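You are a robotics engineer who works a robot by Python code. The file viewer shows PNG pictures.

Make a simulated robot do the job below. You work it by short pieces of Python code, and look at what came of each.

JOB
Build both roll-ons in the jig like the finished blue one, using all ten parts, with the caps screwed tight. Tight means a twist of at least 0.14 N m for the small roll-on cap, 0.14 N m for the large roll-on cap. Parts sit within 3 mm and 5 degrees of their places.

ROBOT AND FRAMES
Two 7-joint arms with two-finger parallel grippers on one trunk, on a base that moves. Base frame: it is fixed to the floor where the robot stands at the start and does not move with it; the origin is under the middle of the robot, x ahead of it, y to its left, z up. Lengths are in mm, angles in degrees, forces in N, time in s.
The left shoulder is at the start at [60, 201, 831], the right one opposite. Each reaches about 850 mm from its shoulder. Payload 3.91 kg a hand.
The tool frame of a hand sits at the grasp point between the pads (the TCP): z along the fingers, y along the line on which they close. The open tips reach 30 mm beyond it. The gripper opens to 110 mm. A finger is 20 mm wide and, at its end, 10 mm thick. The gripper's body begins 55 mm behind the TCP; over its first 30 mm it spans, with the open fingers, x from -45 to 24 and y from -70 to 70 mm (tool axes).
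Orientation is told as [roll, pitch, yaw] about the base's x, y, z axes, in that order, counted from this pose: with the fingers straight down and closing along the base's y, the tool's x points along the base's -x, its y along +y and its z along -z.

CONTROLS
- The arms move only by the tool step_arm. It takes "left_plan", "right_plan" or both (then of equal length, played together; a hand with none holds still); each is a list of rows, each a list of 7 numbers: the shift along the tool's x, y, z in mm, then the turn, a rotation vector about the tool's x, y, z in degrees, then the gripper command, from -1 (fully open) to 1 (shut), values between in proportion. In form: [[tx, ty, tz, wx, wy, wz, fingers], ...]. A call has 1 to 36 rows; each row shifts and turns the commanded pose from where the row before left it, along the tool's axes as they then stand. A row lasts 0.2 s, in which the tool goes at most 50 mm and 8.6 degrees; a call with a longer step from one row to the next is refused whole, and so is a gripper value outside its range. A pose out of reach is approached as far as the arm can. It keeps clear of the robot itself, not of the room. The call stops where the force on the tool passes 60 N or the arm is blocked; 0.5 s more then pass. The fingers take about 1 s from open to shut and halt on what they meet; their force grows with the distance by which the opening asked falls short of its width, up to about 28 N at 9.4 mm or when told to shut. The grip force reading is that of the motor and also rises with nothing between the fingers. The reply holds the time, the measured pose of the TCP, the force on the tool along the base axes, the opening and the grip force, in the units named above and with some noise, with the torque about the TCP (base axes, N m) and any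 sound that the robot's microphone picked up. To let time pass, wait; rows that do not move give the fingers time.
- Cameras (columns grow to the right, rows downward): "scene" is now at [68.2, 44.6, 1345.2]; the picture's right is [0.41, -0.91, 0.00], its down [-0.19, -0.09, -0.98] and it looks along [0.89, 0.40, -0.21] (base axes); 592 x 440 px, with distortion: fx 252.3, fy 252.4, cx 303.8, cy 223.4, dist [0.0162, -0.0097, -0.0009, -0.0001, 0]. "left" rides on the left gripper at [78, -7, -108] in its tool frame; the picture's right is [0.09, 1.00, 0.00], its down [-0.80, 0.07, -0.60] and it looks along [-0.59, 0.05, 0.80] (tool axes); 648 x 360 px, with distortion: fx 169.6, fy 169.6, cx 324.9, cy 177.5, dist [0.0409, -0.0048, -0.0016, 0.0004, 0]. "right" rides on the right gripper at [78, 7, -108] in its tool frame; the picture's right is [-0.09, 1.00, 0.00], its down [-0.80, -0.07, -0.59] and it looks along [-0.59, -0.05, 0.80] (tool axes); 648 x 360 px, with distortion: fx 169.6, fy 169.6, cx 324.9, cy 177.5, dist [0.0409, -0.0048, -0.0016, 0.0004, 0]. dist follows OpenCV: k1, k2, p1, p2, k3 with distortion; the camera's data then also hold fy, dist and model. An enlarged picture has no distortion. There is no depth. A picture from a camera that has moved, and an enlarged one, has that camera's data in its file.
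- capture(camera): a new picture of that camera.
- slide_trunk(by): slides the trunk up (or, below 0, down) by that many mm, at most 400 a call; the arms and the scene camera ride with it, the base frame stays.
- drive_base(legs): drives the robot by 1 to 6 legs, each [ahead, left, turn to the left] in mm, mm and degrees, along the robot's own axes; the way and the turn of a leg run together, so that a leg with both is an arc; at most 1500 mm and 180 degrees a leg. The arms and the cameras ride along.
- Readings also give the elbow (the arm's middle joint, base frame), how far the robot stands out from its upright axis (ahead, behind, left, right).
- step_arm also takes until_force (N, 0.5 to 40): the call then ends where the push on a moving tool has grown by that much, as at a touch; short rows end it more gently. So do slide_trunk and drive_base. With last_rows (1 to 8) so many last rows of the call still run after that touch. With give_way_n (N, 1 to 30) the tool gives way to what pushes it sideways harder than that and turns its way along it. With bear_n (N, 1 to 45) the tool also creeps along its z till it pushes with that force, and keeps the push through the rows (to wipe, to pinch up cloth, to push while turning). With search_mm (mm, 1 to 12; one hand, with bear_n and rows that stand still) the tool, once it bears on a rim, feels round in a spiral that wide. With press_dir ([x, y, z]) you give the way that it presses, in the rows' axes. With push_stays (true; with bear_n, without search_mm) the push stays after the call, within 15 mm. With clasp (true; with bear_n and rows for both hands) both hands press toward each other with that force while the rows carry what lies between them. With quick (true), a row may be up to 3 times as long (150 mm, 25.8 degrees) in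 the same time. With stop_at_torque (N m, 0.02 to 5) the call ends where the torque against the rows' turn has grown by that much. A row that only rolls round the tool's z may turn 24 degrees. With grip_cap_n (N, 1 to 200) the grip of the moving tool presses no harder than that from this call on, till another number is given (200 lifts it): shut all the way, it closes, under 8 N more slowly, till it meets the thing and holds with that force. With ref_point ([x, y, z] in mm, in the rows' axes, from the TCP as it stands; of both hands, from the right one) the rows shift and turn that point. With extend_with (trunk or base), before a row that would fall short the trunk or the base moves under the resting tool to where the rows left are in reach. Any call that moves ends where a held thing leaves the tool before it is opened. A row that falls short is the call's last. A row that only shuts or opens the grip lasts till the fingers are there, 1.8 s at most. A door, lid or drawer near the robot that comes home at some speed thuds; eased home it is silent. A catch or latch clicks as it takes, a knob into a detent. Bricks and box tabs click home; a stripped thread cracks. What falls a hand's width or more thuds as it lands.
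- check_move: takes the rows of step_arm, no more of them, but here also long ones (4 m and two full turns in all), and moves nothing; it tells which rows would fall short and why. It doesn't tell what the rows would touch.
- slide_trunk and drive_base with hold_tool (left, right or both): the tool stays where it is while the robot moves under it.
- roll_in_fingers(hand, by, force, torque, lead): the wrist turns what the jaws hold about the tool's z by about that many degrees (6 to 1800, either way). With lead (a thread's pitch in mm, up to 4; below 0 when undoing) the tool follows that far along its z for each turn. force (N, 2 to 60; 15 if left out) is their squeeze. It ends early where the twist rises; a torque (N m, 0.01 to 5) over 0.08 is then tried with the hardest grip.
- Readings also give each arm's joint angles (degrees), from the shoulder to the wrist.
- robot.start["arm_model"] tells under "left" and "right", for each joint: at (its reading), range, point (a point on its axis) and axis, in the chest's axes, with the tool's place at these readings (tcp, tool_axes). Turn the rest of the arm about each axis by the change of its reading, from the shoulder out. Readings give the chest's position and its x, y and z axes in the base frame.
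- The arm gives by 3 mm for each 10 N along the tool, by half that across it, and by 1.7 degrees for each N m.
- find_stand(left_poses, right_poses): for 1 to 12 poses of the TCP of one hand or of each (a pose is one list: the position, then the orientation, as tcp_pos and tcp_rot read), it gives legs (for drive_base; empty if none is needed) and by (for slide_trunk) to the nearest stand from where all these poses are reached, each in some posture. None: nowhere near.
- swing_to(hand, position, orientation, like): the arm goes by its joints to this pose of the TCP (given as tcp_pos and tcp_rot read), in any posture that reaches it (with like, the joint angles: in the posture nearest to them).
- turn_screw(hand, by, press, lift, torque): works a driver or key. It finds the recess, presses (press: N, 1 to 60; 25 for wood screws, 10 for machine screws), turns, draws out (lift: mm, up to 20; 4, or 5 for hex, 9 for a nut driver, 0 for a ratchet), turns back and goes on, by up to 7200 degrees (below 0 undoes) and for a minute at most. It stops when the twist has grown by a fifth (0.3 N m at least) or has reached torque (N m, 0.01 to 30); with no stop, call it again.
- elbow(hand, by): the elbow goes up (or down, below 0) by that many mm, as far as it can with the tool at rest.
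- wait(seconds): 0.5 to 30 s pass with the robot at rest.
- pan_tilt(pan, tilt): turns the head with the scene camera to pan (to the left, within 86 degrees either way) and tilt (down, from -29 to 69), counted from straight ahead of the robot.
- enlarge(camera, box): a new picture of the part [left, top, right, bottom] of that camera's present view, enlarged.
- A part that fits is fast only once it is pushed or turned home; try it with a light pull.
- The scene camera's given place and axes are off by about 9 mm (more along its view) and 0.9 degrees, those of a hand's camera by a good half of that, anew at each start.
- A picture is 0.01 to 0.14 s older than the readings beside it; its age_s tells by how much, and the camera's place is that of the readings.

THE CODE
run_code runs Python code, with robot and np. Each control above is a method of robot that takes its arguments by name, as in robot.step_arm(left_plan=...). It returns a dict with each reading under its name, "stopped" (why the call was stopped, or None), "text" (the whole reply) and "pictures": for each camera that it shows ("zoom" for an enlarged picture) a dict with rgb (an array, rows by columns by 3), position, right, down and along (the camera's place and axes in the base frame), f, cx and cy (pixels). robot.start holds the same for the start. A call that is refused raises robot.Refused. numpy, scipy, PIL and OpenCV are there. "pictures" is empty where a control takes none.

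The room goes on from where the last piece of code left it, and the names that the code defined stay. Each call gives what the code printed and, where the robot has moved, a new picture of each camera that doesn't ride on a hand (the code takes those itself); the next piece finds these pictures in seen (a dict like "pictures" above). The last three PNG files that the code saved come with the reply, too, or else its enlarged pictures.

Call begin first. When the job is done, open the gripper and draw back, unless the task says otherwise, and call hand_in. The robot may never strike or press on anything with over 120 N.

Request:
begin()

```text
The code runs in /workdir/runs/start0.
time: 0.0
left_tcp_pos: [371.6, 493.0, 1045.1]
left_tcp_rot: [-0.1, 0.0, 0.0]
left_contact_force: [0.4, 0.5, 0.7]
left_moment: [0.04, 0.0, 0.04]
left_grip_width: 109.7
left_grip_force: 0.1
left_joint angles: [19.8, 11.9, -4.1, 46.5, -18.9, 112.1, -32.3]
left_elbow: [125.2, 335.6, 1134.6]
right_tcp_pos: [307.3, 29.0, 1090.0]
right_tcp_rot: [-0.1, 0.0, 0.0]
right_contact_force: [-0.2, -0.1, 0.6]
right_moment: [0.02, 0.0, -0.02]
right_grip_width: 109.9
right_grip_force: 0.1
right_joint angles: [-63.1, 24.7, -11.1, 56.3, -8.3, 115.2, 49.8]
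right_elbow: [125.7, -187.8, 1163.0]
trunk travel left (down, up): [-275.0, 315.0]
robot x, y, heading: [-0.6, -1.1, -0.0]
stands out: [423.0, 287.0, 563.0, 294.0]
chest position: [0.9, 0.5, 830.1]
chest axes: [[1.0, 0.0, -0.0012], [0.0, 1.0, -0.0011], [0.0012, 0.0011, 1.0]]
head pan, tilt: [24.1, 12.1]
at 0 s; pictures: scene
```

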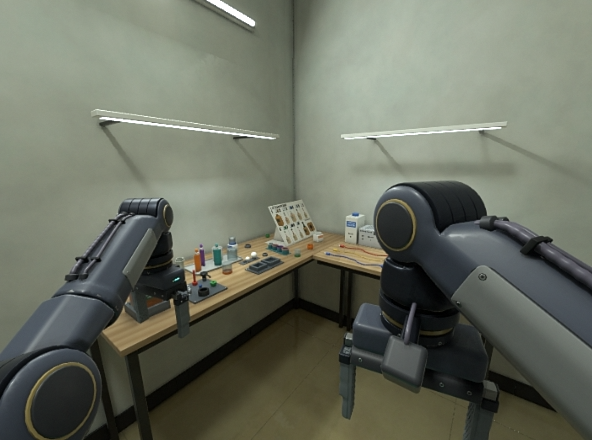

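```python
print(robot.start.keys())
print(robot.start['arm_model'])
r=robot.enlarge(camera='scene',box=[150,190,340,330])
print(r['text'])
print({k:v for k,v in r['pictures']['zoom'].items() if k!='rgb'})
r=robot.enlarge(camera='scene',box=[180,220,280,295])
```

```text
dict_keys(['stopped', 'text', 'time', 'left_tcp_pos', 'left_tcp_rot', 'left_contact_force', 'left_moment', 'left_grip_width', 'left_grip_force', 'left_joint angles', 'left_elbow', 'right_tcp_pos', 'right_tcp_rot', 'right_contact_force', 'right_moment', 'right_grip_width', 'right_grip_force', 'right_joint angles', 'right_elbow', 'trunk travel left (down, up)', 'robot x, y, heading', 'stands out', 'chest position', 'chest axes', 'head pan, tilt', 'pictures', 'arm_model'])
{'left': {'at': [19.77, 11.93, -4.1, 46.53, -18.88, 112.08, -32.33], 'range': [[-129.0, 129.0], [-84.0, 118.0], [-147.0, 147.0], [2.0, 152.0], [-164.0, 164.0], [-115.0, 115.0], [-172.0, 172.0]], 'point': [[59.2, 145.5, -150.7], [59.0, 200.5, 0.5], [78.6, 241.1, 91.4], [124.4, 335.7, 303.3], [202.5, 385.2, 341.0], [368.5, 490.2, 421.2], [368.6, 490.3, 351.2]], 'axis': [[-0.0012, 0.3419, 0.9398], [-0.3379, 0.8844, -0.3221], [-0.1935, -0.4002, -0.8958], [-0.4028, 0.8649, -0.2994], [-0.7824, -0.4952, -0.3778], [-0.5349, 0.8449, 0.0002], [-0.0015, -0.0012, 1.0]], 'slides': [False, False, False, False, False, False, False], 'tcp': [368.8, 490.5, 216.2], 'tool_axes': [[-1.0, 0.0, -0.0015], [0.0, 1.0, 0.0012], [0.0015, 0.0012, -1.0]]}, 'right': {'at': [-63.09, 24.66, -11.11, 56.28, -8.28, 115.16, 49.81], 'range': [[-129.0, 129.0], [-84.0, 118.0], [-147.0, 147.0], [2.0, 152.0], [-164.0, 164.0], [-115.0, 115.0], [-172.0, 172.0]], 'point': [[59.2, -147.0, -151.1], [59.0, -202.3, 0.1], [78.0, -198.6, 99.6], [122.4, -189.9, 331.8], [180.6, -121.0, 374.6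], [304.2, 25.5, 465.5], [304.4, 25.7, 395.5]], 'axis': [[0.0012, 0.3439, -0.939], [-0.892, 0.4249, 0.1545], [0.1876, 0.0368, 0.9816], [-0.796, 0.5912, 0.13], [0.5829, 0.6906, 0.4283], [-0.7642, 0.645, -0.0001], [0.0023, 0.0026, -1.0]], 'slides': [False, False, False, False, False, False, False], 'tcp': [304.7, 26.1, 260.5], 'tool_axes': [[-1.0, -0.0003, -0.0023], [-0.0003, 1.0, 0.0026], [0.0023, 0.0026, -1.0]]}}
3.13 times; it has an f, cx and cy of its own
{'position': array([  68.2,   44.6, 1345.2]), 'right': array([ 4.085e-01, -9.128e-01,  5.000e-04]), 'down': array([-0.1918, -0.0864, -0.9776]), 'along': array([ 0.8924,  0.3993, -0.2104]), 'f': 789.1, 'cx': 478.7, 'cy': 107.7, 'age_s': 0.024}
at 0 s; pictures: 002_zoom.png, 003_zoom.png
```

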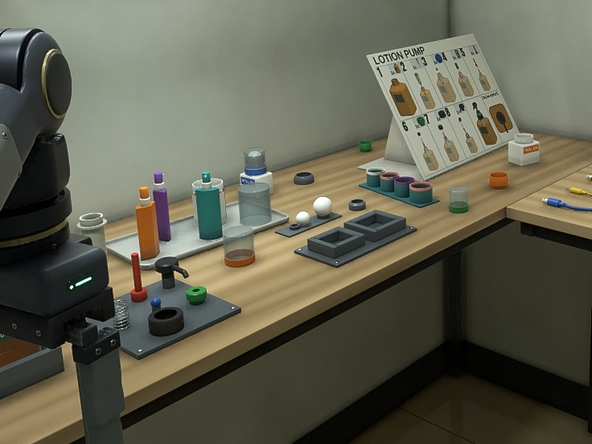

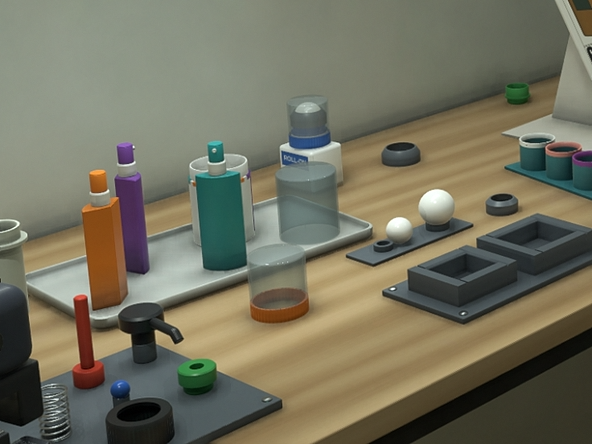

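```python
import cv2, os
from PIL import Image
from scipy.spatial.transform import Rotation as Rot
print({k:v for k,v in robot.start['pictures']['scene'].items() if k!='rgb'})
def ray(p,u,v):
    if 'dist' in p and p['dist'] is not None:
        K=np.array([[p['f'],0,p['cx']],[0,p.get('fy',p['f']),p['cy']],[0,0,1]])
        x,y=cv2.undistortPoints(np.array([[[u,v]]],float),K,np.array(p['dist'],float))[0,0]
    else:
        x,y=(u-p['cx'])/p['f'],(v-p['cy'])/p.get('fy',p['f'])
    d=np.array(p['along'])+x*np.array(p['right'])+y*np.array(p['down'])
    return np.array(p['position'],float),d/np.linalg.norm(d)
def onz(p,u,v,z):
    o,d=ray(p,u,v); return o+d*(z-o[2])/d[2]
def proj(p,X):
    X=np.array(X,float)-np.array(p['position'])
    x,y,z=X@np.array(p['right']),X@np.array(p['down']),X@np.array(p['along'])
    x/=z;y/=z
    if 'dist' in p and p['dist'] is not None:
        k1,k2,p1,p2,k3=p['dist'];r2=x*x+y*y;s=1+k1*r2+k2*r2*r2+k3*r2**3
        x,y=x*s+2*p1*x*y+p2*(r2+2*x*x),y*s+p1*(r2+2*y*y)+2*p2*x*y
    return np.array([p['f']*x+p['cx'],p.get('fy',p['f'])*y+p['cy']])
def tri(rays):
    A=np.zeros((3,3));b=np.zeros(3)
    for o,d in rays:
        M=np.eye(3)-np.outer(d,d);A+=M;b+=M@o
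    X=np.linalg.solve(A,b)
    return X,[float(np.linalg.norm(np.cross(X-o,d))) for o,d in rays]
def zoom(cam,box):
    return robot.enlarge(camera=cam,box=[int(b) for b in box])['pictures']['zoom']
z1=zoom('scene',[240,200,340,275])
z2=zoom('scene',[300,200,400,275])
s=robot.start['pictures']['scene']
for z in (750,850,900):
  print(z,[onz(s,u,v,z).round() for u,v in [(124,354),(313,256),(265,268),(385,275)]])
```

```text
{'position': array([  68.2,   44.6, 1345.2]), 'right': array([ 4.085e-01, -9.128e-01,  5.000e-04]), 'down': array([-0.1918, -0.0864, -0.9776]), 'along': array([ 0.8924,  0.3993, -0.2104]), 'f': 252.3, 'cx': 303.8, 'cy': 223.4, 'fy': 252.4, 'dist': array([ 0.0162, -0.0097, -0.0009, -0.0001,  0.    ]), 'model': 'radial', 'age_s': 0.024}
750 [array([488., 879., 750.]), array([1628.,  672.,  750.]), array([1304.,  859.,  750.]), array([1498.,  173.,  750.])]
850 [array([418., 739., 850.]), array([1366.,  567.,  850.]), array([1097.,  722.,  850.]), array([1258.,  151.,  850.])]
900 [array([382., 669., 900.]), array([1235.,  514.,  900.]), array([993., 654., 900.]), array([1138.,  141.,  900.])]
at 0 s; pictures: 004_zoom.png, 005_zoom.png
```

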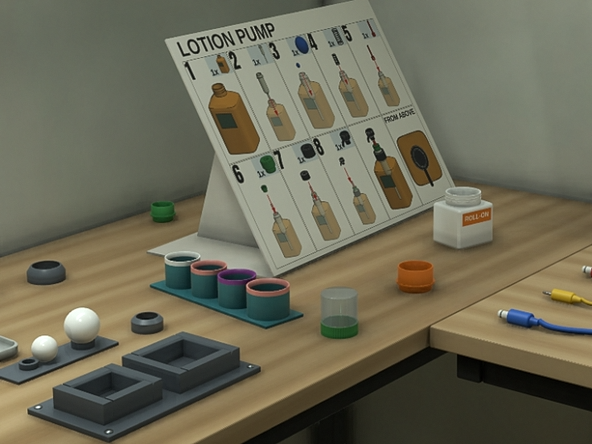

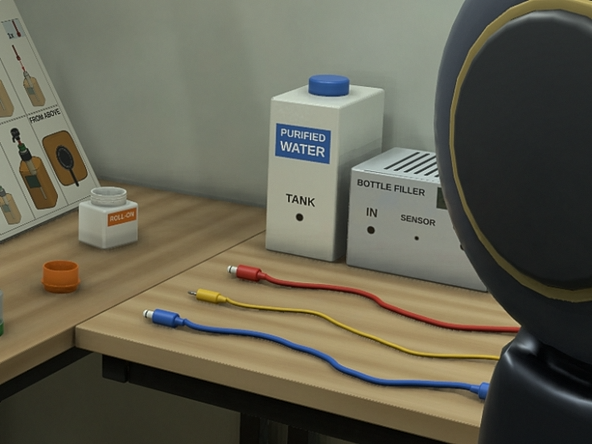

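```python
r=robot.slide_trunk(by=200); print(r['text'])
r=robot.pan_tilt(pan=35,tilt=35)
s2=robot.capture(camera='scene')['pictures']['scene']
print({k:v for k,v in s2.items() if k!='rgb'})
def save(p,name,sc=1):
    im=Image.fromarray(p['rgb'] if isinstance(p,dict) else p)
    if sc!=1: im=im.resize((int(im.width*sc),int(im.height*sc)),Image.LANCZOS)
    im.save(name)
save(s2,'a.png',2)
l=robot.capture(camera='left')['pictures']['left']; save(l,'b.png',2)
```

```text
time: 2.9
left_tcp_pos: [373.0, 493.9, 1242.6]
left_tcp_rot: [-0.1, 0.1, 0.0]
left_contact_force: [-0.1, 0.6, -0.1]
left_moment: [0.01, 0.01, 0.04]
left_grip_width: 109.7
left_grip_force: 0.0
left_joint angles: [20.0, 12.1, -3.8, 46.3, -18.9, 112.3, -32.3]
left_elbow: [126.2, 336.3, 1331.8]
right_tcp_pos: [308.7, 28.9, 1289.6]
right_tcp_rot: [-0.2, 0.1, 0.0]
right_contact_force: [0.3, 0.3, 0.7]
right_moment: [0.0, -0.02, 0.01]
right_grip_width: 109.9
right_grip_force: 0.1
right_joint angles: [-62.8, 24.8, -10.7, 56.0, -8.4, 115.4, 49.9]
right_elbow: [125.0, -187.5, 1362.6]
trunk travel left (down, up): [-475.0, 115.0]
robot x, y, heading: [-0.6, -1.1, -0.0]
stands out: [425.0, 287.0, 563.0, 294.0]
chest position: [1.8, 0.9, 1029.8]
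chest axes: [[1.0, 0.0, -0.0013], [0.0, 1.0, -0.0012], [0.0013, 0.0012, 1.0]]
head pan, tilt: [24.1, 12.1]
{'position': array([  52.7,   58. , 1503.1]), 'right': array([ 5.722e-01, -8.201e-01,  2.000e-04]), 'down': array([-0.4714, -0.3291, -0.8182]), 'along': array([ 0.6711,  0.468 , -0.575 ]), 'f': 252.3, 'cx': 303.8, 'cy': 223.4, 'fy': 252.4, 'dist': array([ 0.0162, -0.0097, -0.0009, -0.0001,  0.    ]), 'model': 'radial', 'age_s': 0.048}
at 4 s; pictures: scene, a.png, b.png
```

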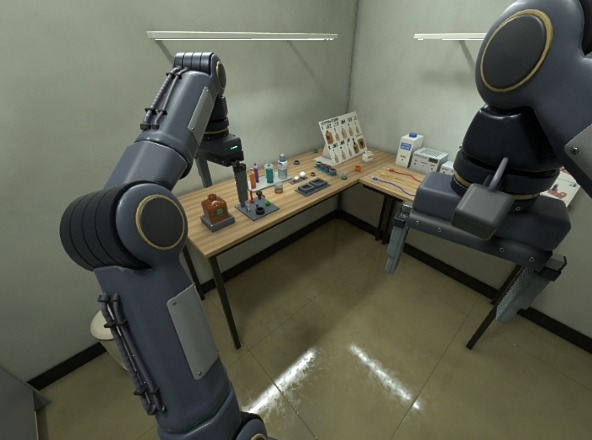

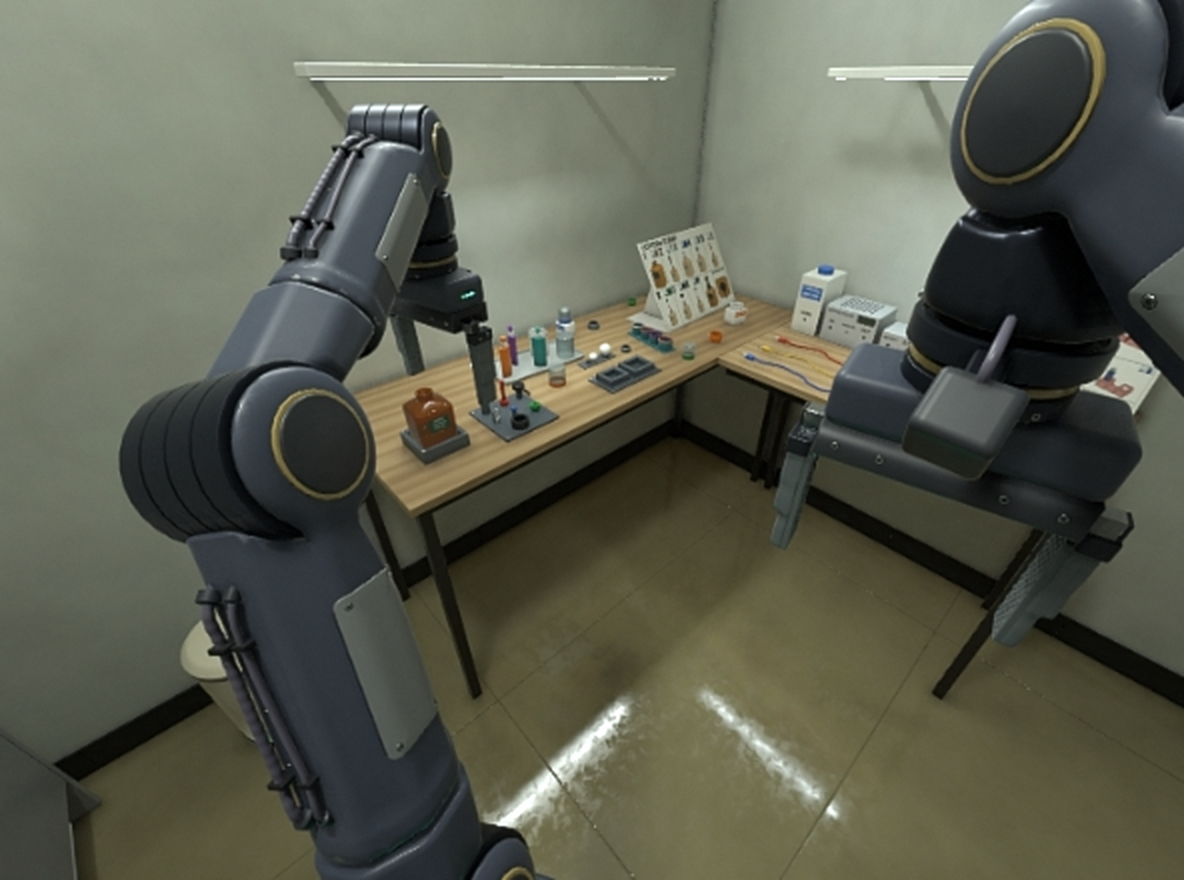

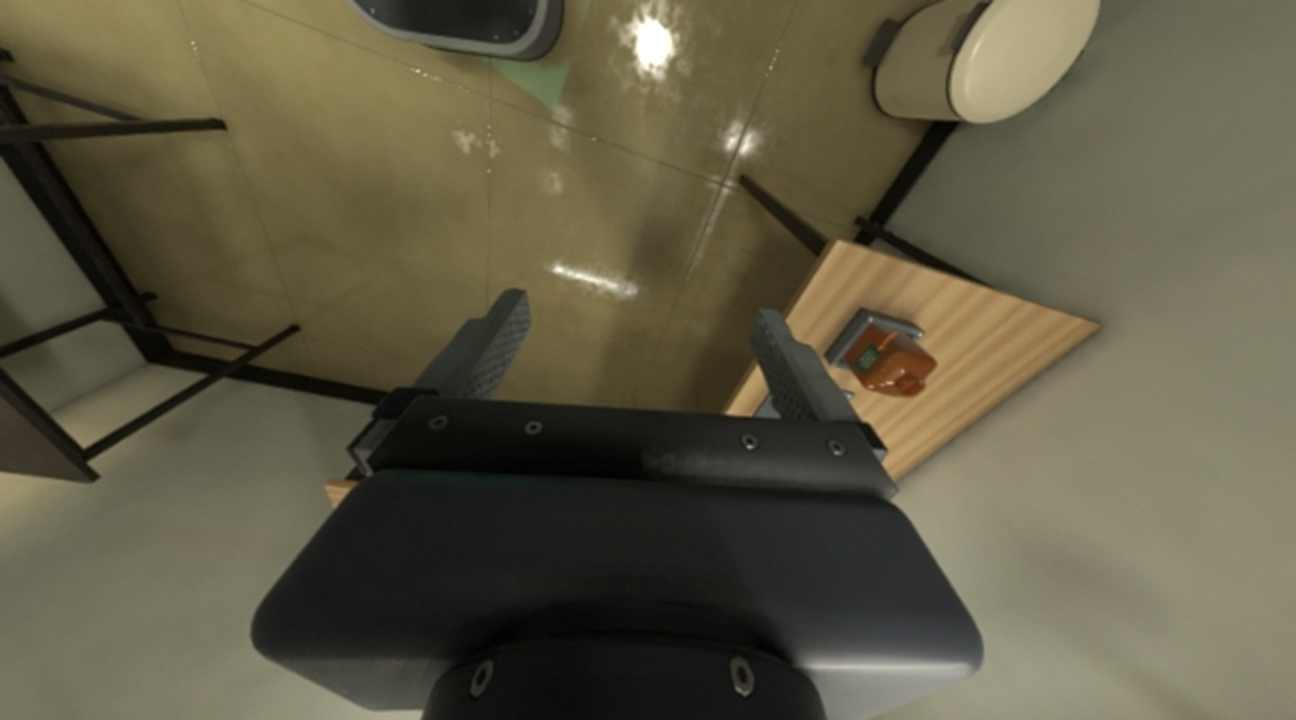

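```python
print(tri([ray(s,124,354),ray(s2,207,256),ray(l,836/2,240/2)]))
print(tri([ray(s,313,256),ray(s2,359,180)]))
print(onz(s2,238,348,0),onz(s2,469,348,0), onz(l,742/2,177/2,0),onz(l,298/2,327/2,0))
z=zoom('scene',[240,130,390,240])
z=zoom('scene',[350,120,560,276])
z=zoom('scene',[180,150,300,240])
```

```text
(array([440.54512021, 787.31938458, 822.06091458]), [5.402237833568638, 7.192114472115851, 1.9479760748704944])
(array([1402.43934455,  585.2683658 ,  835.37688531]), [3.8890645289560735, 3.8890645289566788])
[ 4.98894698e+02  8.55961112e+02 -2.27373675e-13] [1301.91166737 -292.57958705    0.        ] [479.07012393 826.78305173   0.        ] [ 1277.11243688 -1031.03708952     0.        ]
at 4 s; pictures: 011_zoom.png, 012_zoom.png, 013_zoom.png
```

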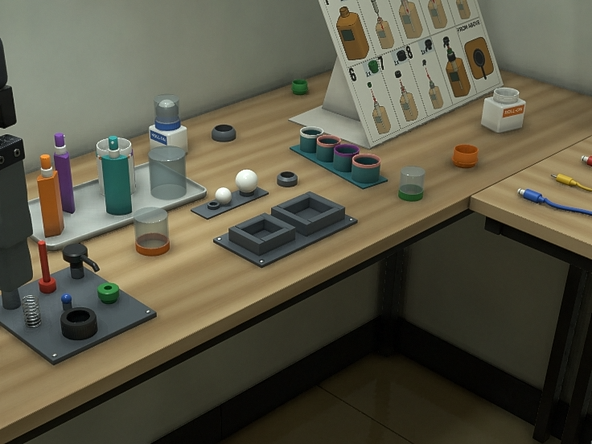

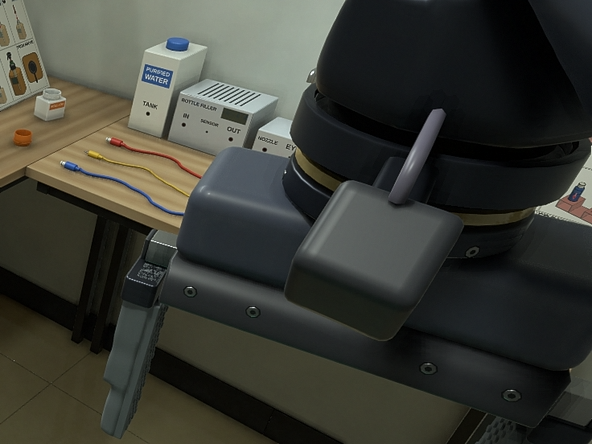

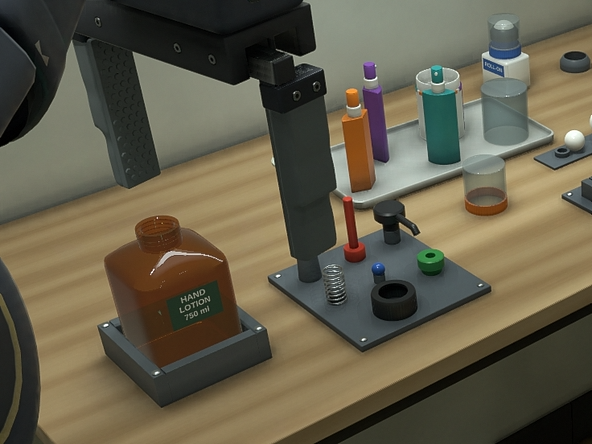

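```python
r=robot.drive_base(legs=[[720,150,0],[0,0,78]]); print(r['text'])
r=robot.pan_tilt(pan=-15,tilt=35)
s3=robot.capture(camera='scene')['pictures']['scene']; save(s3,'a.png',2)
```

```text
time: 11.4
left_tcp_pos: [314.8, 616.9, 1244.1]
left_tcp_rot: [-0.2, 0.1, 77.9]
left_contact_force: [-0.2, -0.5, 0.2]
left_moment: [0.03, -0.03, -0.02]
left_grip_width: 109.7
left_grip_force: 0.0
left_joint angles: [19.9, 12.1, -3.8, 46.2, -18.9, 112.4, -32.3]
left_elbow: [412.3, 347.2, 1332.6]
right_tcp_pos: [755.1, 458.5, 1291.2]
right_tcp_rot: [0.0, 0.1, 78.0]
right_contact_force: [0.5, 0.5, -0.6]
right_moment: [-0.04, 0.03, 0.0]
right_grip_width: 109.9
right_grip_force: 0.0
right_joint angles: [-62.8, 24.8, -10.7, 56.0, -8.4, 115.4, 49.9]
right_elbow: [927.8, 233.6, 1361.9]
trunk travel left (down, up): [-474.0, 116.0]
robot x, y, heading: [721.7, 154.2, 78.0]
stands out: [423.0, 287.0, 563.0, 294.0]
chest position: [719.4, 152.9, 1029.8]
chest axes: [[0.2083, 0.9781, -0.0012], [-0.9781, 0.2083, -0.0012], [-0.0009, 0.0014, 1.0]]
head pan, tilt: [34.9, 35.0]
at 13 s; pictures: scene, a.png
```

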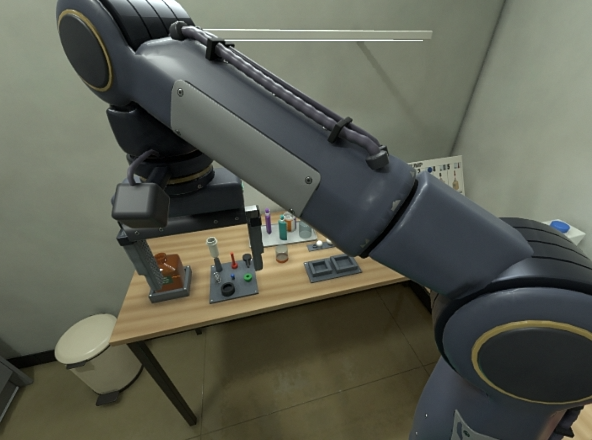

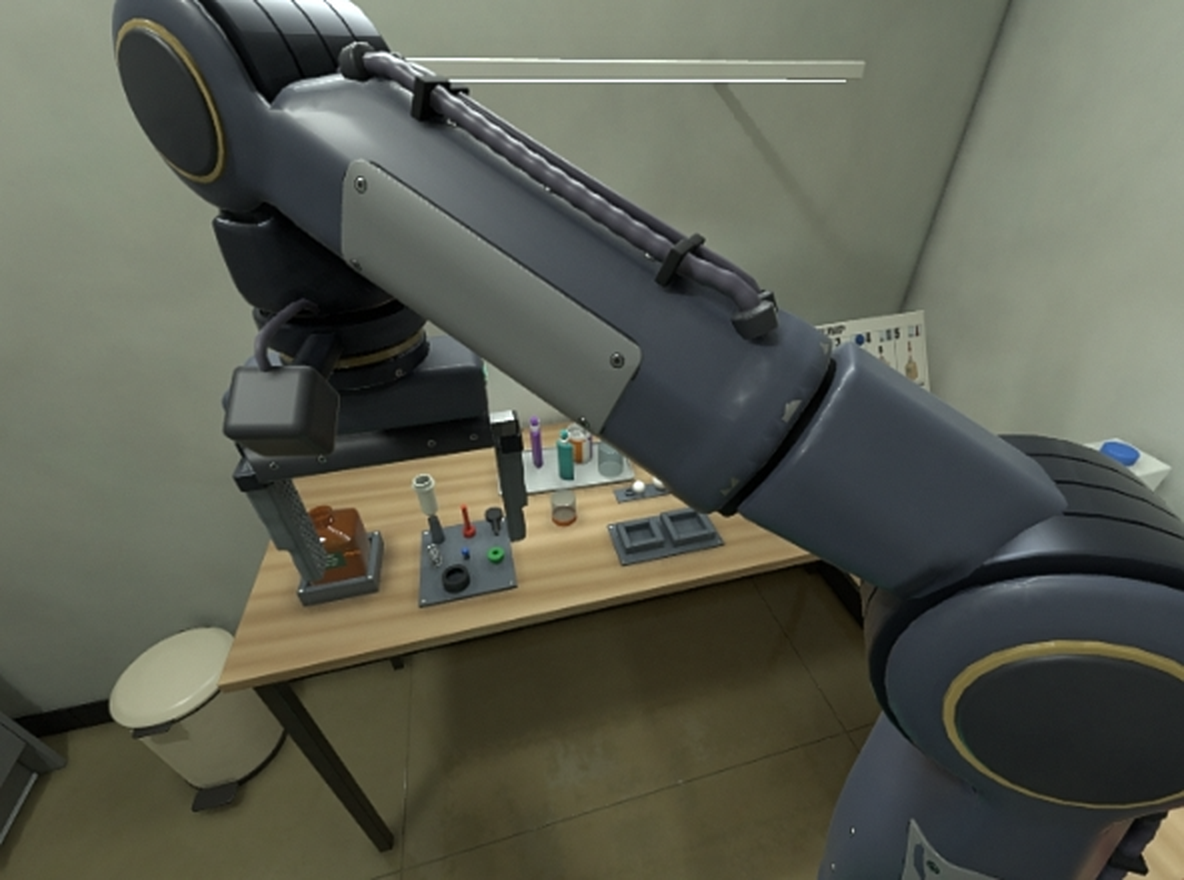

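```python
H=78.0
RW=Rot.from_euler('z',H,degrees=True).as_matrix()   # W -> base
R0=np.diag([-1.,1,-1])
def toW(X): return RW.T@np.array(X,float)
def toB(X): return RW@np.array(X,float)
def rpy2R(rpy): return Rot.from_euler('xyz',rpy,degrees=True).as_matrix()@R0
def R2rpy(R): return Rot.from_matrix(R@R0).as_euler('xyz',degrees=True)
last={}
def upd(r):
    for k,v in r.items():
        if k not in('pictures',): last[k]=v
    return r
upd(r)
def pose(h):  # in W
    return toW(last[h+'_tcp_pos']), RW.T@rpy2R(last[h+'_tcp_rot'])
def st(h):
    p,R=pose(h)
    print(h,'W pos',p.round(1),'rpy',R2rpy(R).round(1),'F',toW(last[h+'_contact_force']).round(1),'M',toW(last[h+'_moment']).round(2),'w',last[h+'_grip_width'],'gf',last[h+'_grip_force'],'J',last[h+'_joint angles'],'t',last['time'],'stop',last.get('stopped'))
grip={'left':-1.0,'right':-1.0}
def g_of(w): return float(np.clip(1-2*w/110,-1,1))
def mkrows(p0,Ra,p1,Rb,g,step=40,astep=8,nmin=1):
    d=np.array(p1,float)-p0
    rv=Rot.from_matrix(Ra.T@Rb).as_rotvec()
    n=int(max(nmin,np.ceil(np.linalg.norm(d)/step),np.ceil(np.degrees(np.linalg.norm(rv))/astep)))
    rows=[];R=Ra.copy();dR=Rot.from_rotvec(rv/n).as_matrix()
    for i in range(n):
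        rows.append([float(x) for x in list(R.T@d/n)+list(np.degrees(rv/n))+[g]]);R=R@dR
    return rows
def step(h,rows,**kw):
    return upd(robot.step_arm(**{h+'_plan':rows},**kw))
def move(h,p=None,rpy=None,d=None,step_=40,astep=8,quiet=False,check=False,**kw):
    p0,Ra=pose(h)
    p1=p0.copy() if p is None else np.array(p,float)
    if d is not None: p1=p1+np.array(d,float)
    Rb=Ra if rpy is None else (rpy2R(rpy) if np.ndim(rpy)==1 else rpy)
    rows=mkrows(p0,Ra,p1,Rb,grip[h],step_,astep)
    if check:
        c=robot.check_move(**{h+'_plan':rows[:36]});print(c['text']);return c
    for i in range(0,len(rows),36):
        r=step(h,rows[i:i+36],**kw)
        if r['stopped']: print('STOPPED',r['stopped']);break
    if not quiet: st(h)
    return r
def cap(c):
    p=dict(robot.capture(camera=c)['pictures'][c]); return Wp(p)
def Wp(p):
    p=dict(p)
    for k in('position','right','down','along'): p[k]=toW(p[k])
    return p
def zoom(cam,box):
    return Wp(robot.enlarge(camera=cam,box=[int(round(b)) for b in box])['pictures']['zoom'])
def base():
    x,y,hd=last['robot x, y, heading'];print('base W',toW([x,y,0]).round(1),hd-H,'chest z',last['chest position'][2],last['stands out'])
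st('left');st('right');base()
r=move('right',[600,-1080,1200],[0,0,0],check=True)
r=move('right',[600,-1080,1200],[0,0,0]);print(r['text']);print(r['pictures'].keys())
```

```text
left W pos [ 669.2 -179.9 1244. ] rpy [-0.2  0.1 -0.2] F [-0.6  0.1  0.1] M [ 0.03  0.01 -0.05] w 109.7 gf 0.1 J [19.9, 12.1, -3.8, 46.2, -18.9, 112.4, -32.4] t 13.0 stop None
right W pos [ 605.5 -643.4 1291.2] rpy [ 0.1  0.1 -0.1] F [ 0.6 -0.4  0. ] M [-0.   -0.04  0.01] w 109.9 gf 0.0 J [-62.9, 24.8, -10.7, 56.0, -8.4, 115.4, 49.9] t 13.0 stop None
base W [ 300.9 -673.9    0. ] -0.09999999999999432 chest z 1029.8 [424.0, 287.0, 563.0, 294.0]
every row is in reach
right W pos [  601.3 -1082.3  1200.2] rpy [0.1 0.1 0. ] F [0.2 0.  0.1] M [-0.02  0.01  0.  ] w 109.9 gf 0.0 J [-39.8, -12.3, -41.8, 81.6, -29.3, 105.0, -9.9] t 16.5 stop None
time: 16.5
left_tcp_pos: [316.0, 618.0, 1245.5]
left_tcp_rot: [-0.2, 0.1, 77.8]
left_contact_force: [-0.5, -0.7, 0.4]
left_moment: [-0.02, 0.0, 0.01]
left_grip_width: 109.7
left_grip_force: 0.0
left_joint angles: [19.9, 12.1, -3.8, 46.1, -19.0, 112.4, -32.4]
left_elbow: [422.0, 351.6, 1331.9]
right_tcp_pos: [1183.7, 363.1, 1200.2]
right_tcp_rot: [0.1, 0.1, 78.0]
right_contact_force: [0.0, 0.2, 0.1]
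right_moment: [-0.01, -0.02, 0.0]
right_grip_width: 109.9
right_grip_force: 0.0
right_joint angles: [-39.8, -12.3, -41.8, 81.6, -29.3, 105.0, -9.9]
right_elbow: [1072.5, 80.4, 1323.8]
right joints allow a turn about the tool's z of: [190.0, -170.0]
trunk travel left (down, up): [-474.0, 116.0]
robot x, y, heading: [721.7, 154.2, 77.9]
stands out: [424.0, 287.0, 562.0, 479.0]
chest position: [719.7, 153.1, 1029.7]
chest axes: [[0.2091, 0.9779, -0.001], [-0.9779, 0.2091, -0.0001], [0.0001, 0.001, 1.0]]
head pan, tilt: [-15.0, 35.0]
dict_keys([])
at 16 s; pictures: scene
```

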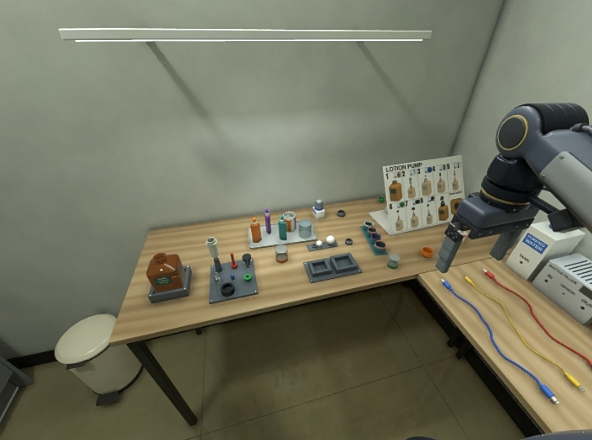

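```python
s3=cap('scene')
za=zoom('scene',[240,185,360,275])
zb=zoom('scene',[330,180,450,270])
zc=zoom('scene',[295,192,355,237])
for n,(u,v) in dict(lcorner=(110,345),corner=(415,274),jig=(333,269),back=(148,229),back2=(370,199)).items(): print(n,onz(s3,u,v,828).round())
```

```text
lcorner [ 870. -282.  828.]
corner [  881. -1254.   828.]
jig [ 981. -977.  828.]
back [1432. -262.  828.]
back2 [ 1421. -1353.   828.]
at 16 s; pictures: 022_zoom.png, 023_zoom.png, 024_zoom.png
```

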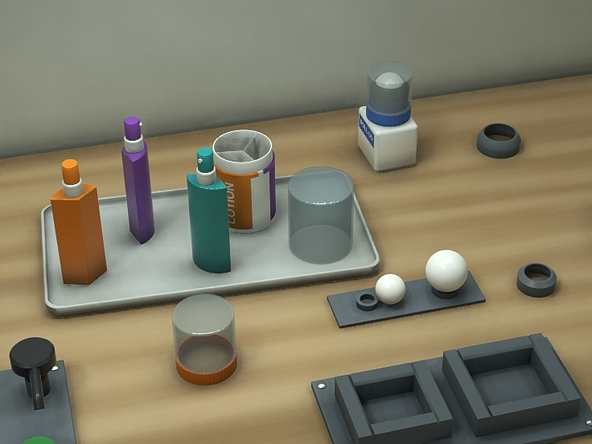

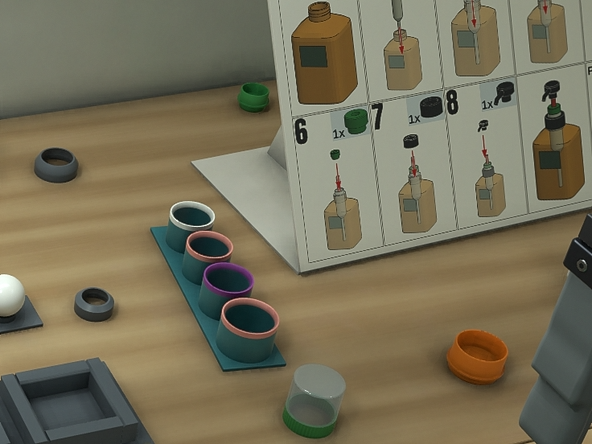

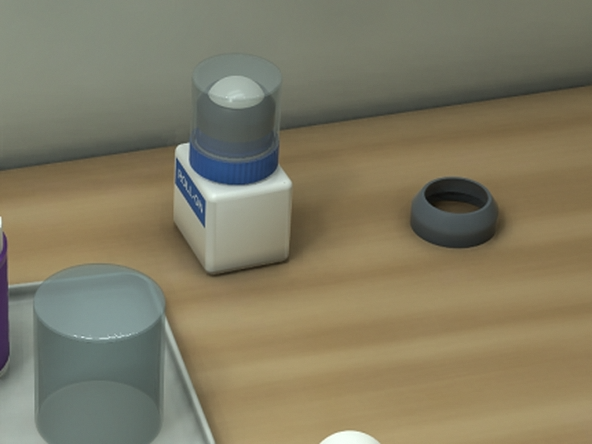

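```python
upd(robot.pan_tilt(pan=-80,tilt=40))
s4=cap('scene');save(s4,'a.png',2)
rr=cap('right');save(rr['rgb'][::-1,::-1],'b.png',2)
upd(robot.pan_tilt(pan=70,tilt=35))
s5=cap('scene');save(s5,'c.png',2)
upd(robot.pan_tilt(pan=-35,tilt=35))
```

```text
at 23 s; pictures: scene, a.png, b.png, c.png
```

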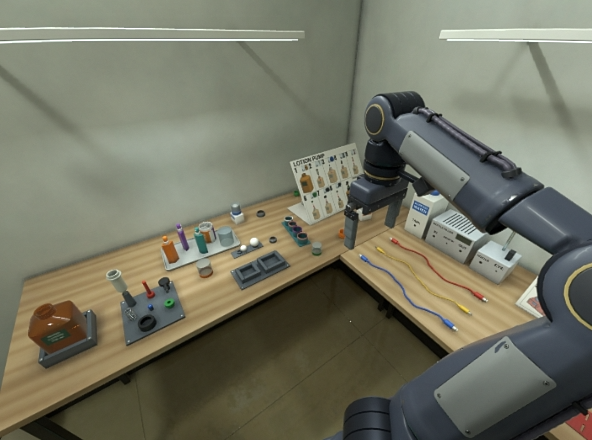

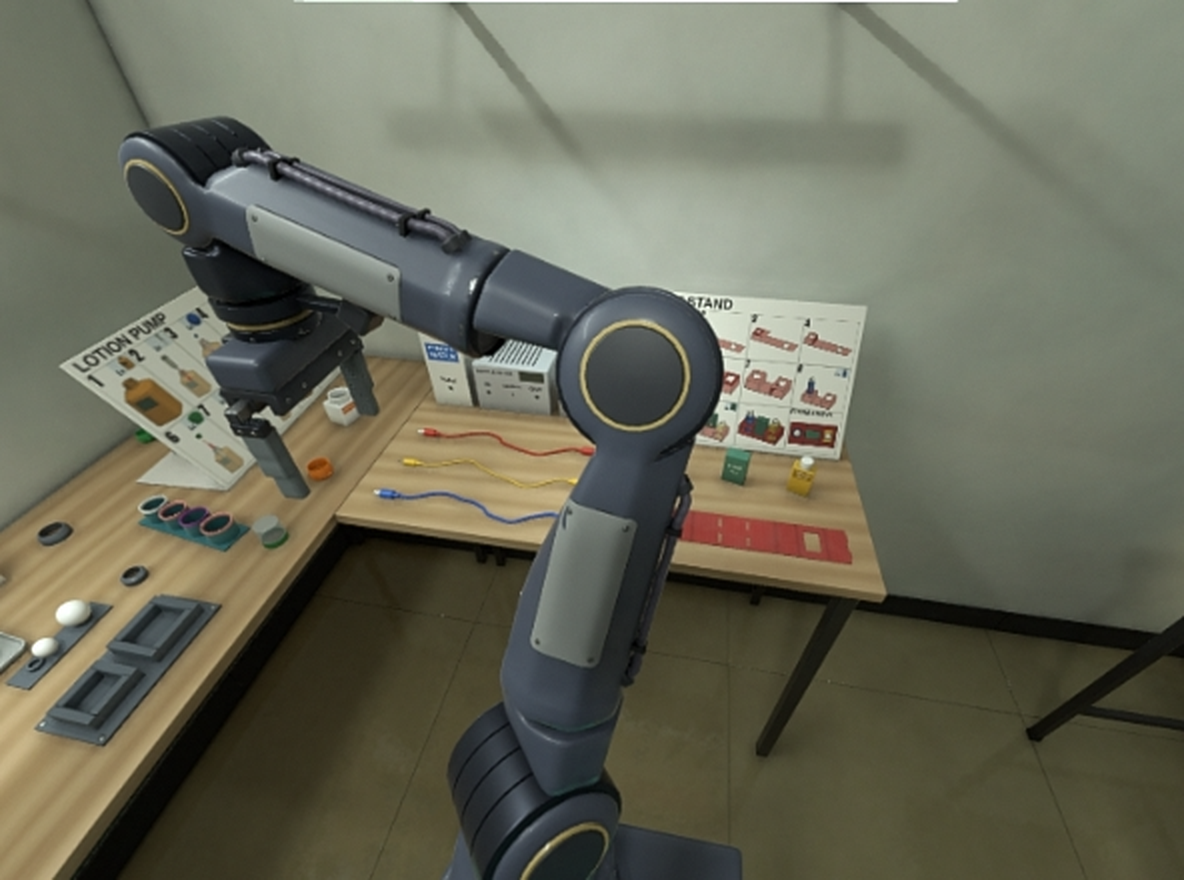

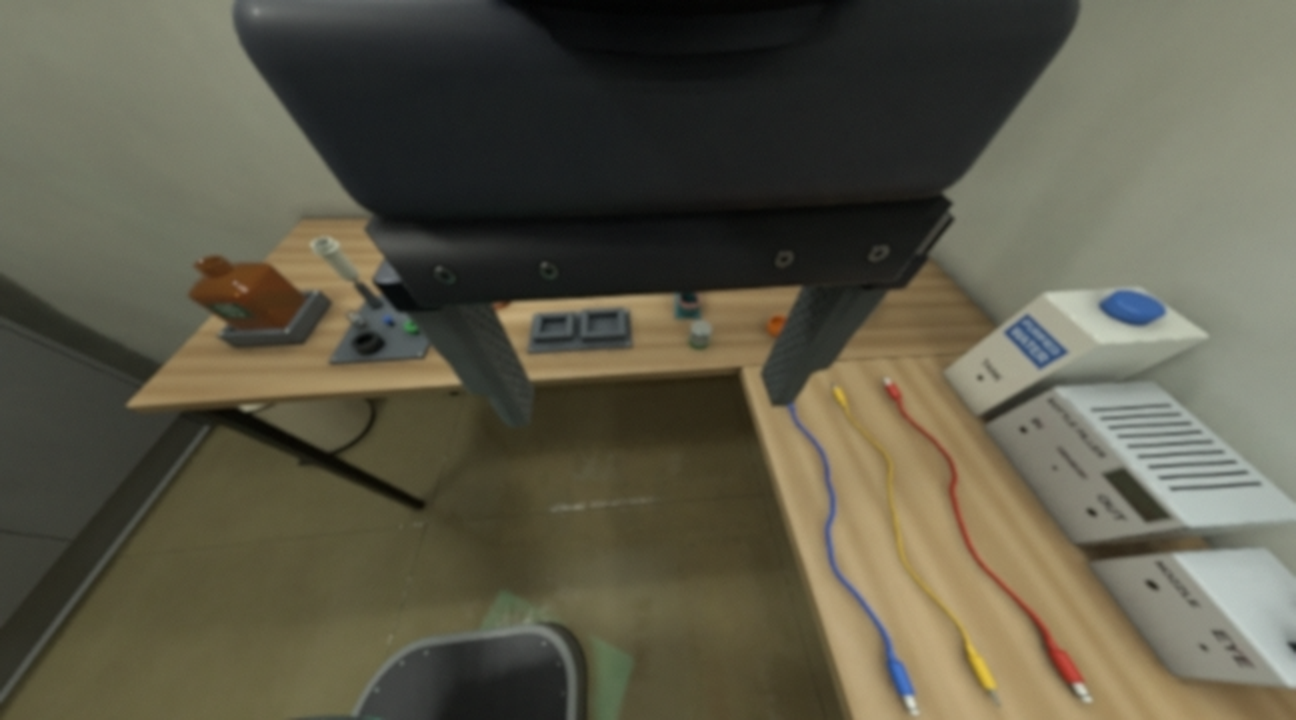

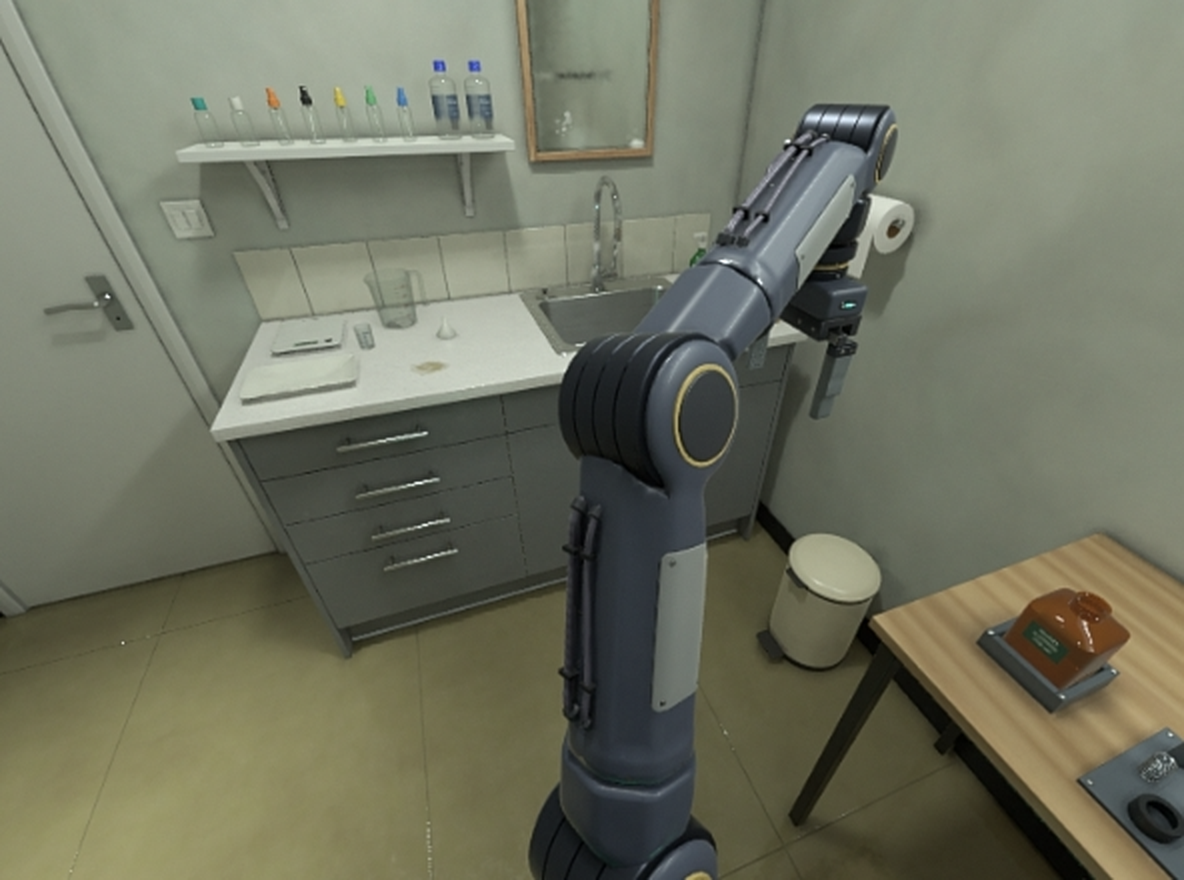

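```python
r=upd(robot.drive_base(legs=[[250,-215,0]]));print(r['stopped']);base();st('right');st('left')
upd(robot.pan_tilt(pan=-15,tilt=42))
s6=cap('scene');save(s6,'a.png',2)
rr=cap('right');save(rr['rgb'][::-1,::-1],'b.png',2)
```

```text
None
base W [ 548.5 -886.4    0. ] -0.09999999999999432 chest z 1030.0 [424.0, 287.0, 562.0, 479.0]
right W pos [  850.1 -1296.   1199.9] rpy [ 0.1  0.1 -0.1] F [-0.  -0.4  0.5] M [0.01 0.01 0.  ] w 109.9 gf 0.0 J [-39.8, -12.2, -41.8, 81.5, -29.2, 105.0, -9.8] t 25.7 stop None
left W pos [ 919.3 -396.  1244.5] rpy [-0.2  0.1 -0.2] F [ 0.7  0.2 -0.6] M [ 0.02 -0.01  0.01] w 109.7 gf 0.0 J [19.9, 12.2, -3.8, 46.1, -18.9, 112.4, -32.3] t 25.7 stop None
at 27 s; pictures: scene, a.png, b.png
```

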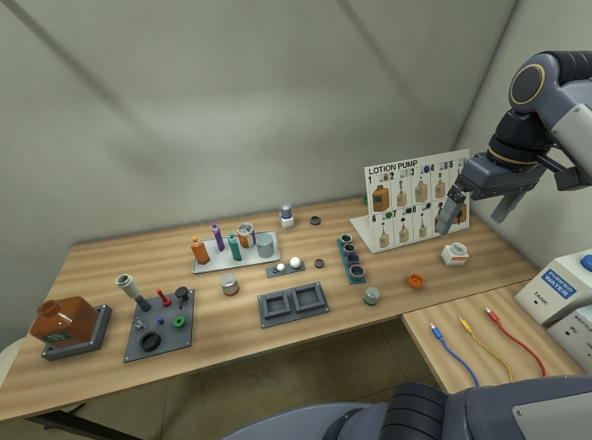

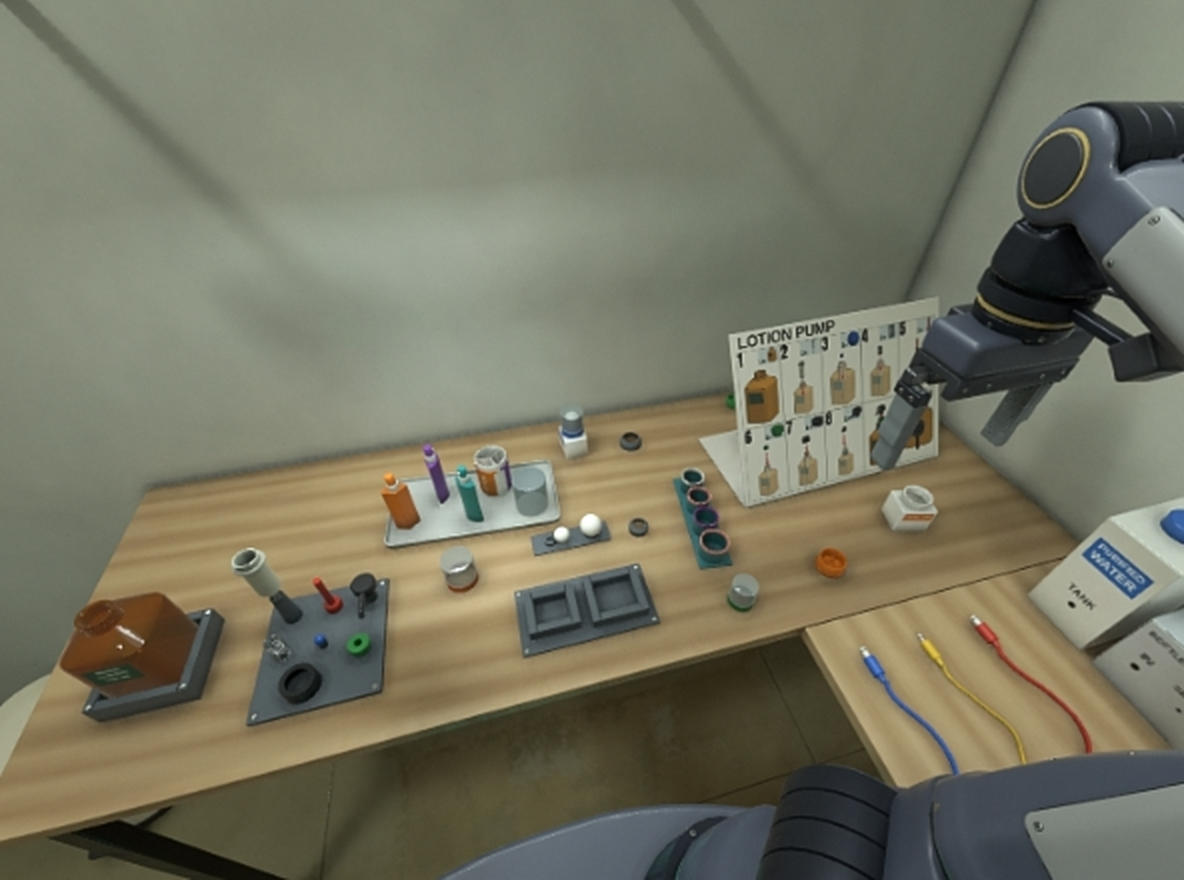

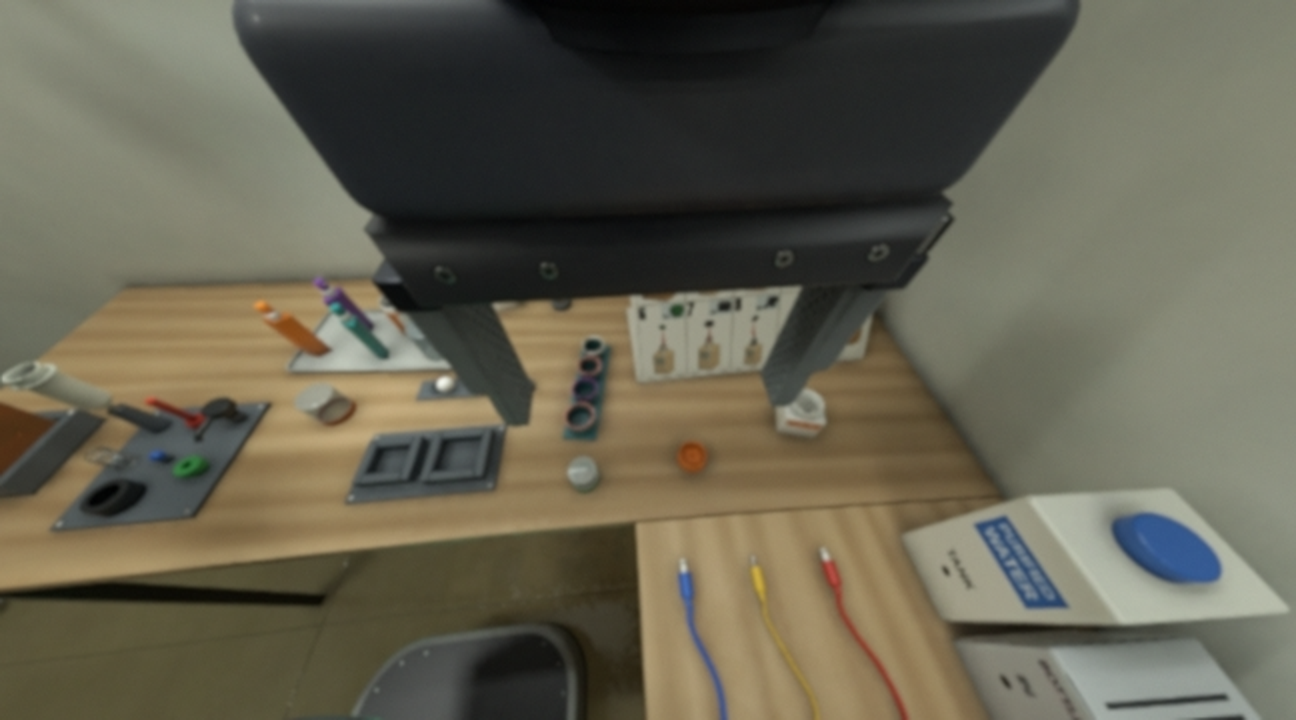

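```python
s2w=Wp(s2)
za6=zoom('scene',[245,240,345,335])
zb6=zoom('scene',[340,225,480,330])
zc6=zoom('scene',[330,150,480,262])
print('cardTL',tri([ray(s6,365,167),ray(s3,383,166),ray(s2w,319,121.5)]))
print('cardTR',tri([ray(s6,469.5,148.5),ray(s3,462,155),ray(s2w,355,111.5)]))
print('corner',tri([ray(s6,402,314.5),ray(s3,415,274),ray(s2w,359,180)]))
for n,(u,v) in dict(jigS=(276,306),jigL=(307,296),ballS=(281,268),ballL=(295,263),ringS=(319,263.5),ringL=(315,220.5),capG=(371,300),capO=(231,289),housO=(415.5,283),botO=(455,258),housG=(366,201),cardBL=(374,252),cardBR=(469.5,228),foot=(349.5,219),wall=(300,201),corner=(482,200),sample=(287,224)).items(): print(n,onz(s6,u,v,832).round())
```

```text
cardTL (array([ 1233.14231101, -1269.61884047,  1101.14820626]), [5.272298732102742, 2.6286071052197686, 7.435609860136765])
cardTR (array([ 1245.08986162, -1660.09912815,  1105.72050343]), [3.579757351705603, 5.568490106476263, 8.939561819519424])
corner (array([  881.38264965, -1264.2540003 ,   824.73486485]), [4.917215945263408, 7.392073195671798, 2.7948708368119104])
jigS [ 993. -932.  832.]
jigL [ 1001. -1026.   832.]
ballS [1123. -972.  832.]
ballL [ 1131. -1021.   832.]
ringS [ 1108. -1097.   832.]
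ringL [ 1318. -1147.   832.]
capG [  941. -1203.   832.]
capO [1084. -811.  832.]
housO [  959. -1361.   832.]
botO [ 1013. -1547.   832.]
housG [ 1383. -1396.   832.]
cardBL [ 1108. -1296.   832.]
cardBR [ 1125. -1701.   832.]
foot [ 1291. -1282.   832.]
wall [ 1456. -1121.   832.]
corner [ 1259. -1881.   832.]
sample [ 1326. -1036.   832.]
at 27 s; pictures: 037_zoom.png, 038_zoom.png, 039_zoom.png
```

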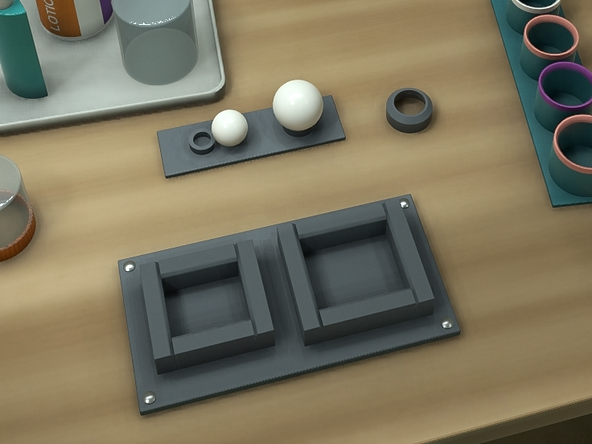

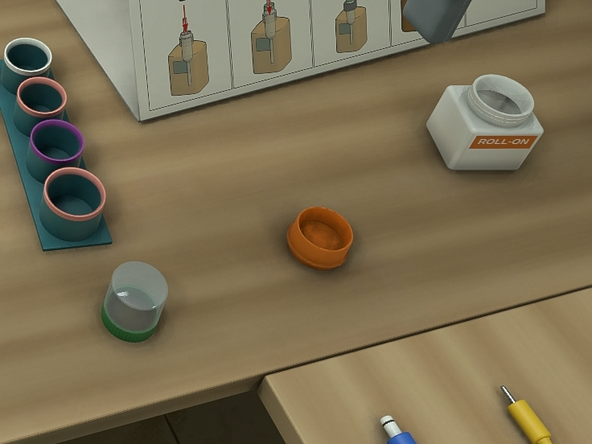

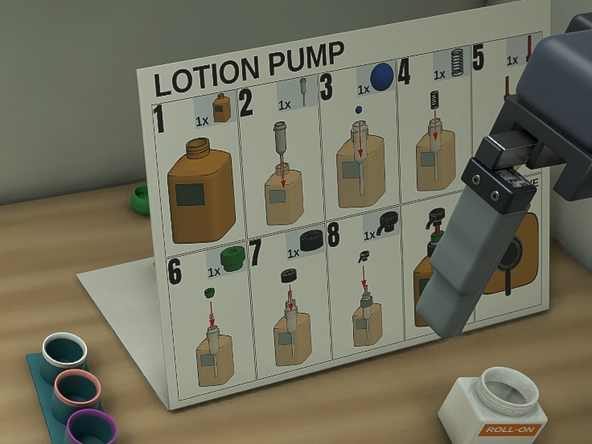

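```python
c=move('left',[900,-450,1150],[0,-20,-110],check=True)
r=move('left',[900,-450,1150],[0,-20,-110])
l=cap('left');save(l['rgb'][::-1,::-1],'a.png',2)
```

```text
every row is in reach
left W pos [ 900.4 -448.8 1150.7] rpy [   0.   -20.  -109.7] F [ 0.1 -0.1 -0.2] M [-0.03  0.    0.02] w 109.7 gf 0.1 J [31.9, 9.6, 3.2, 68.3, -4.8, 107.2, -138.4] t 30.9 stop None
at 31 s; pictures: scene, a.png
```

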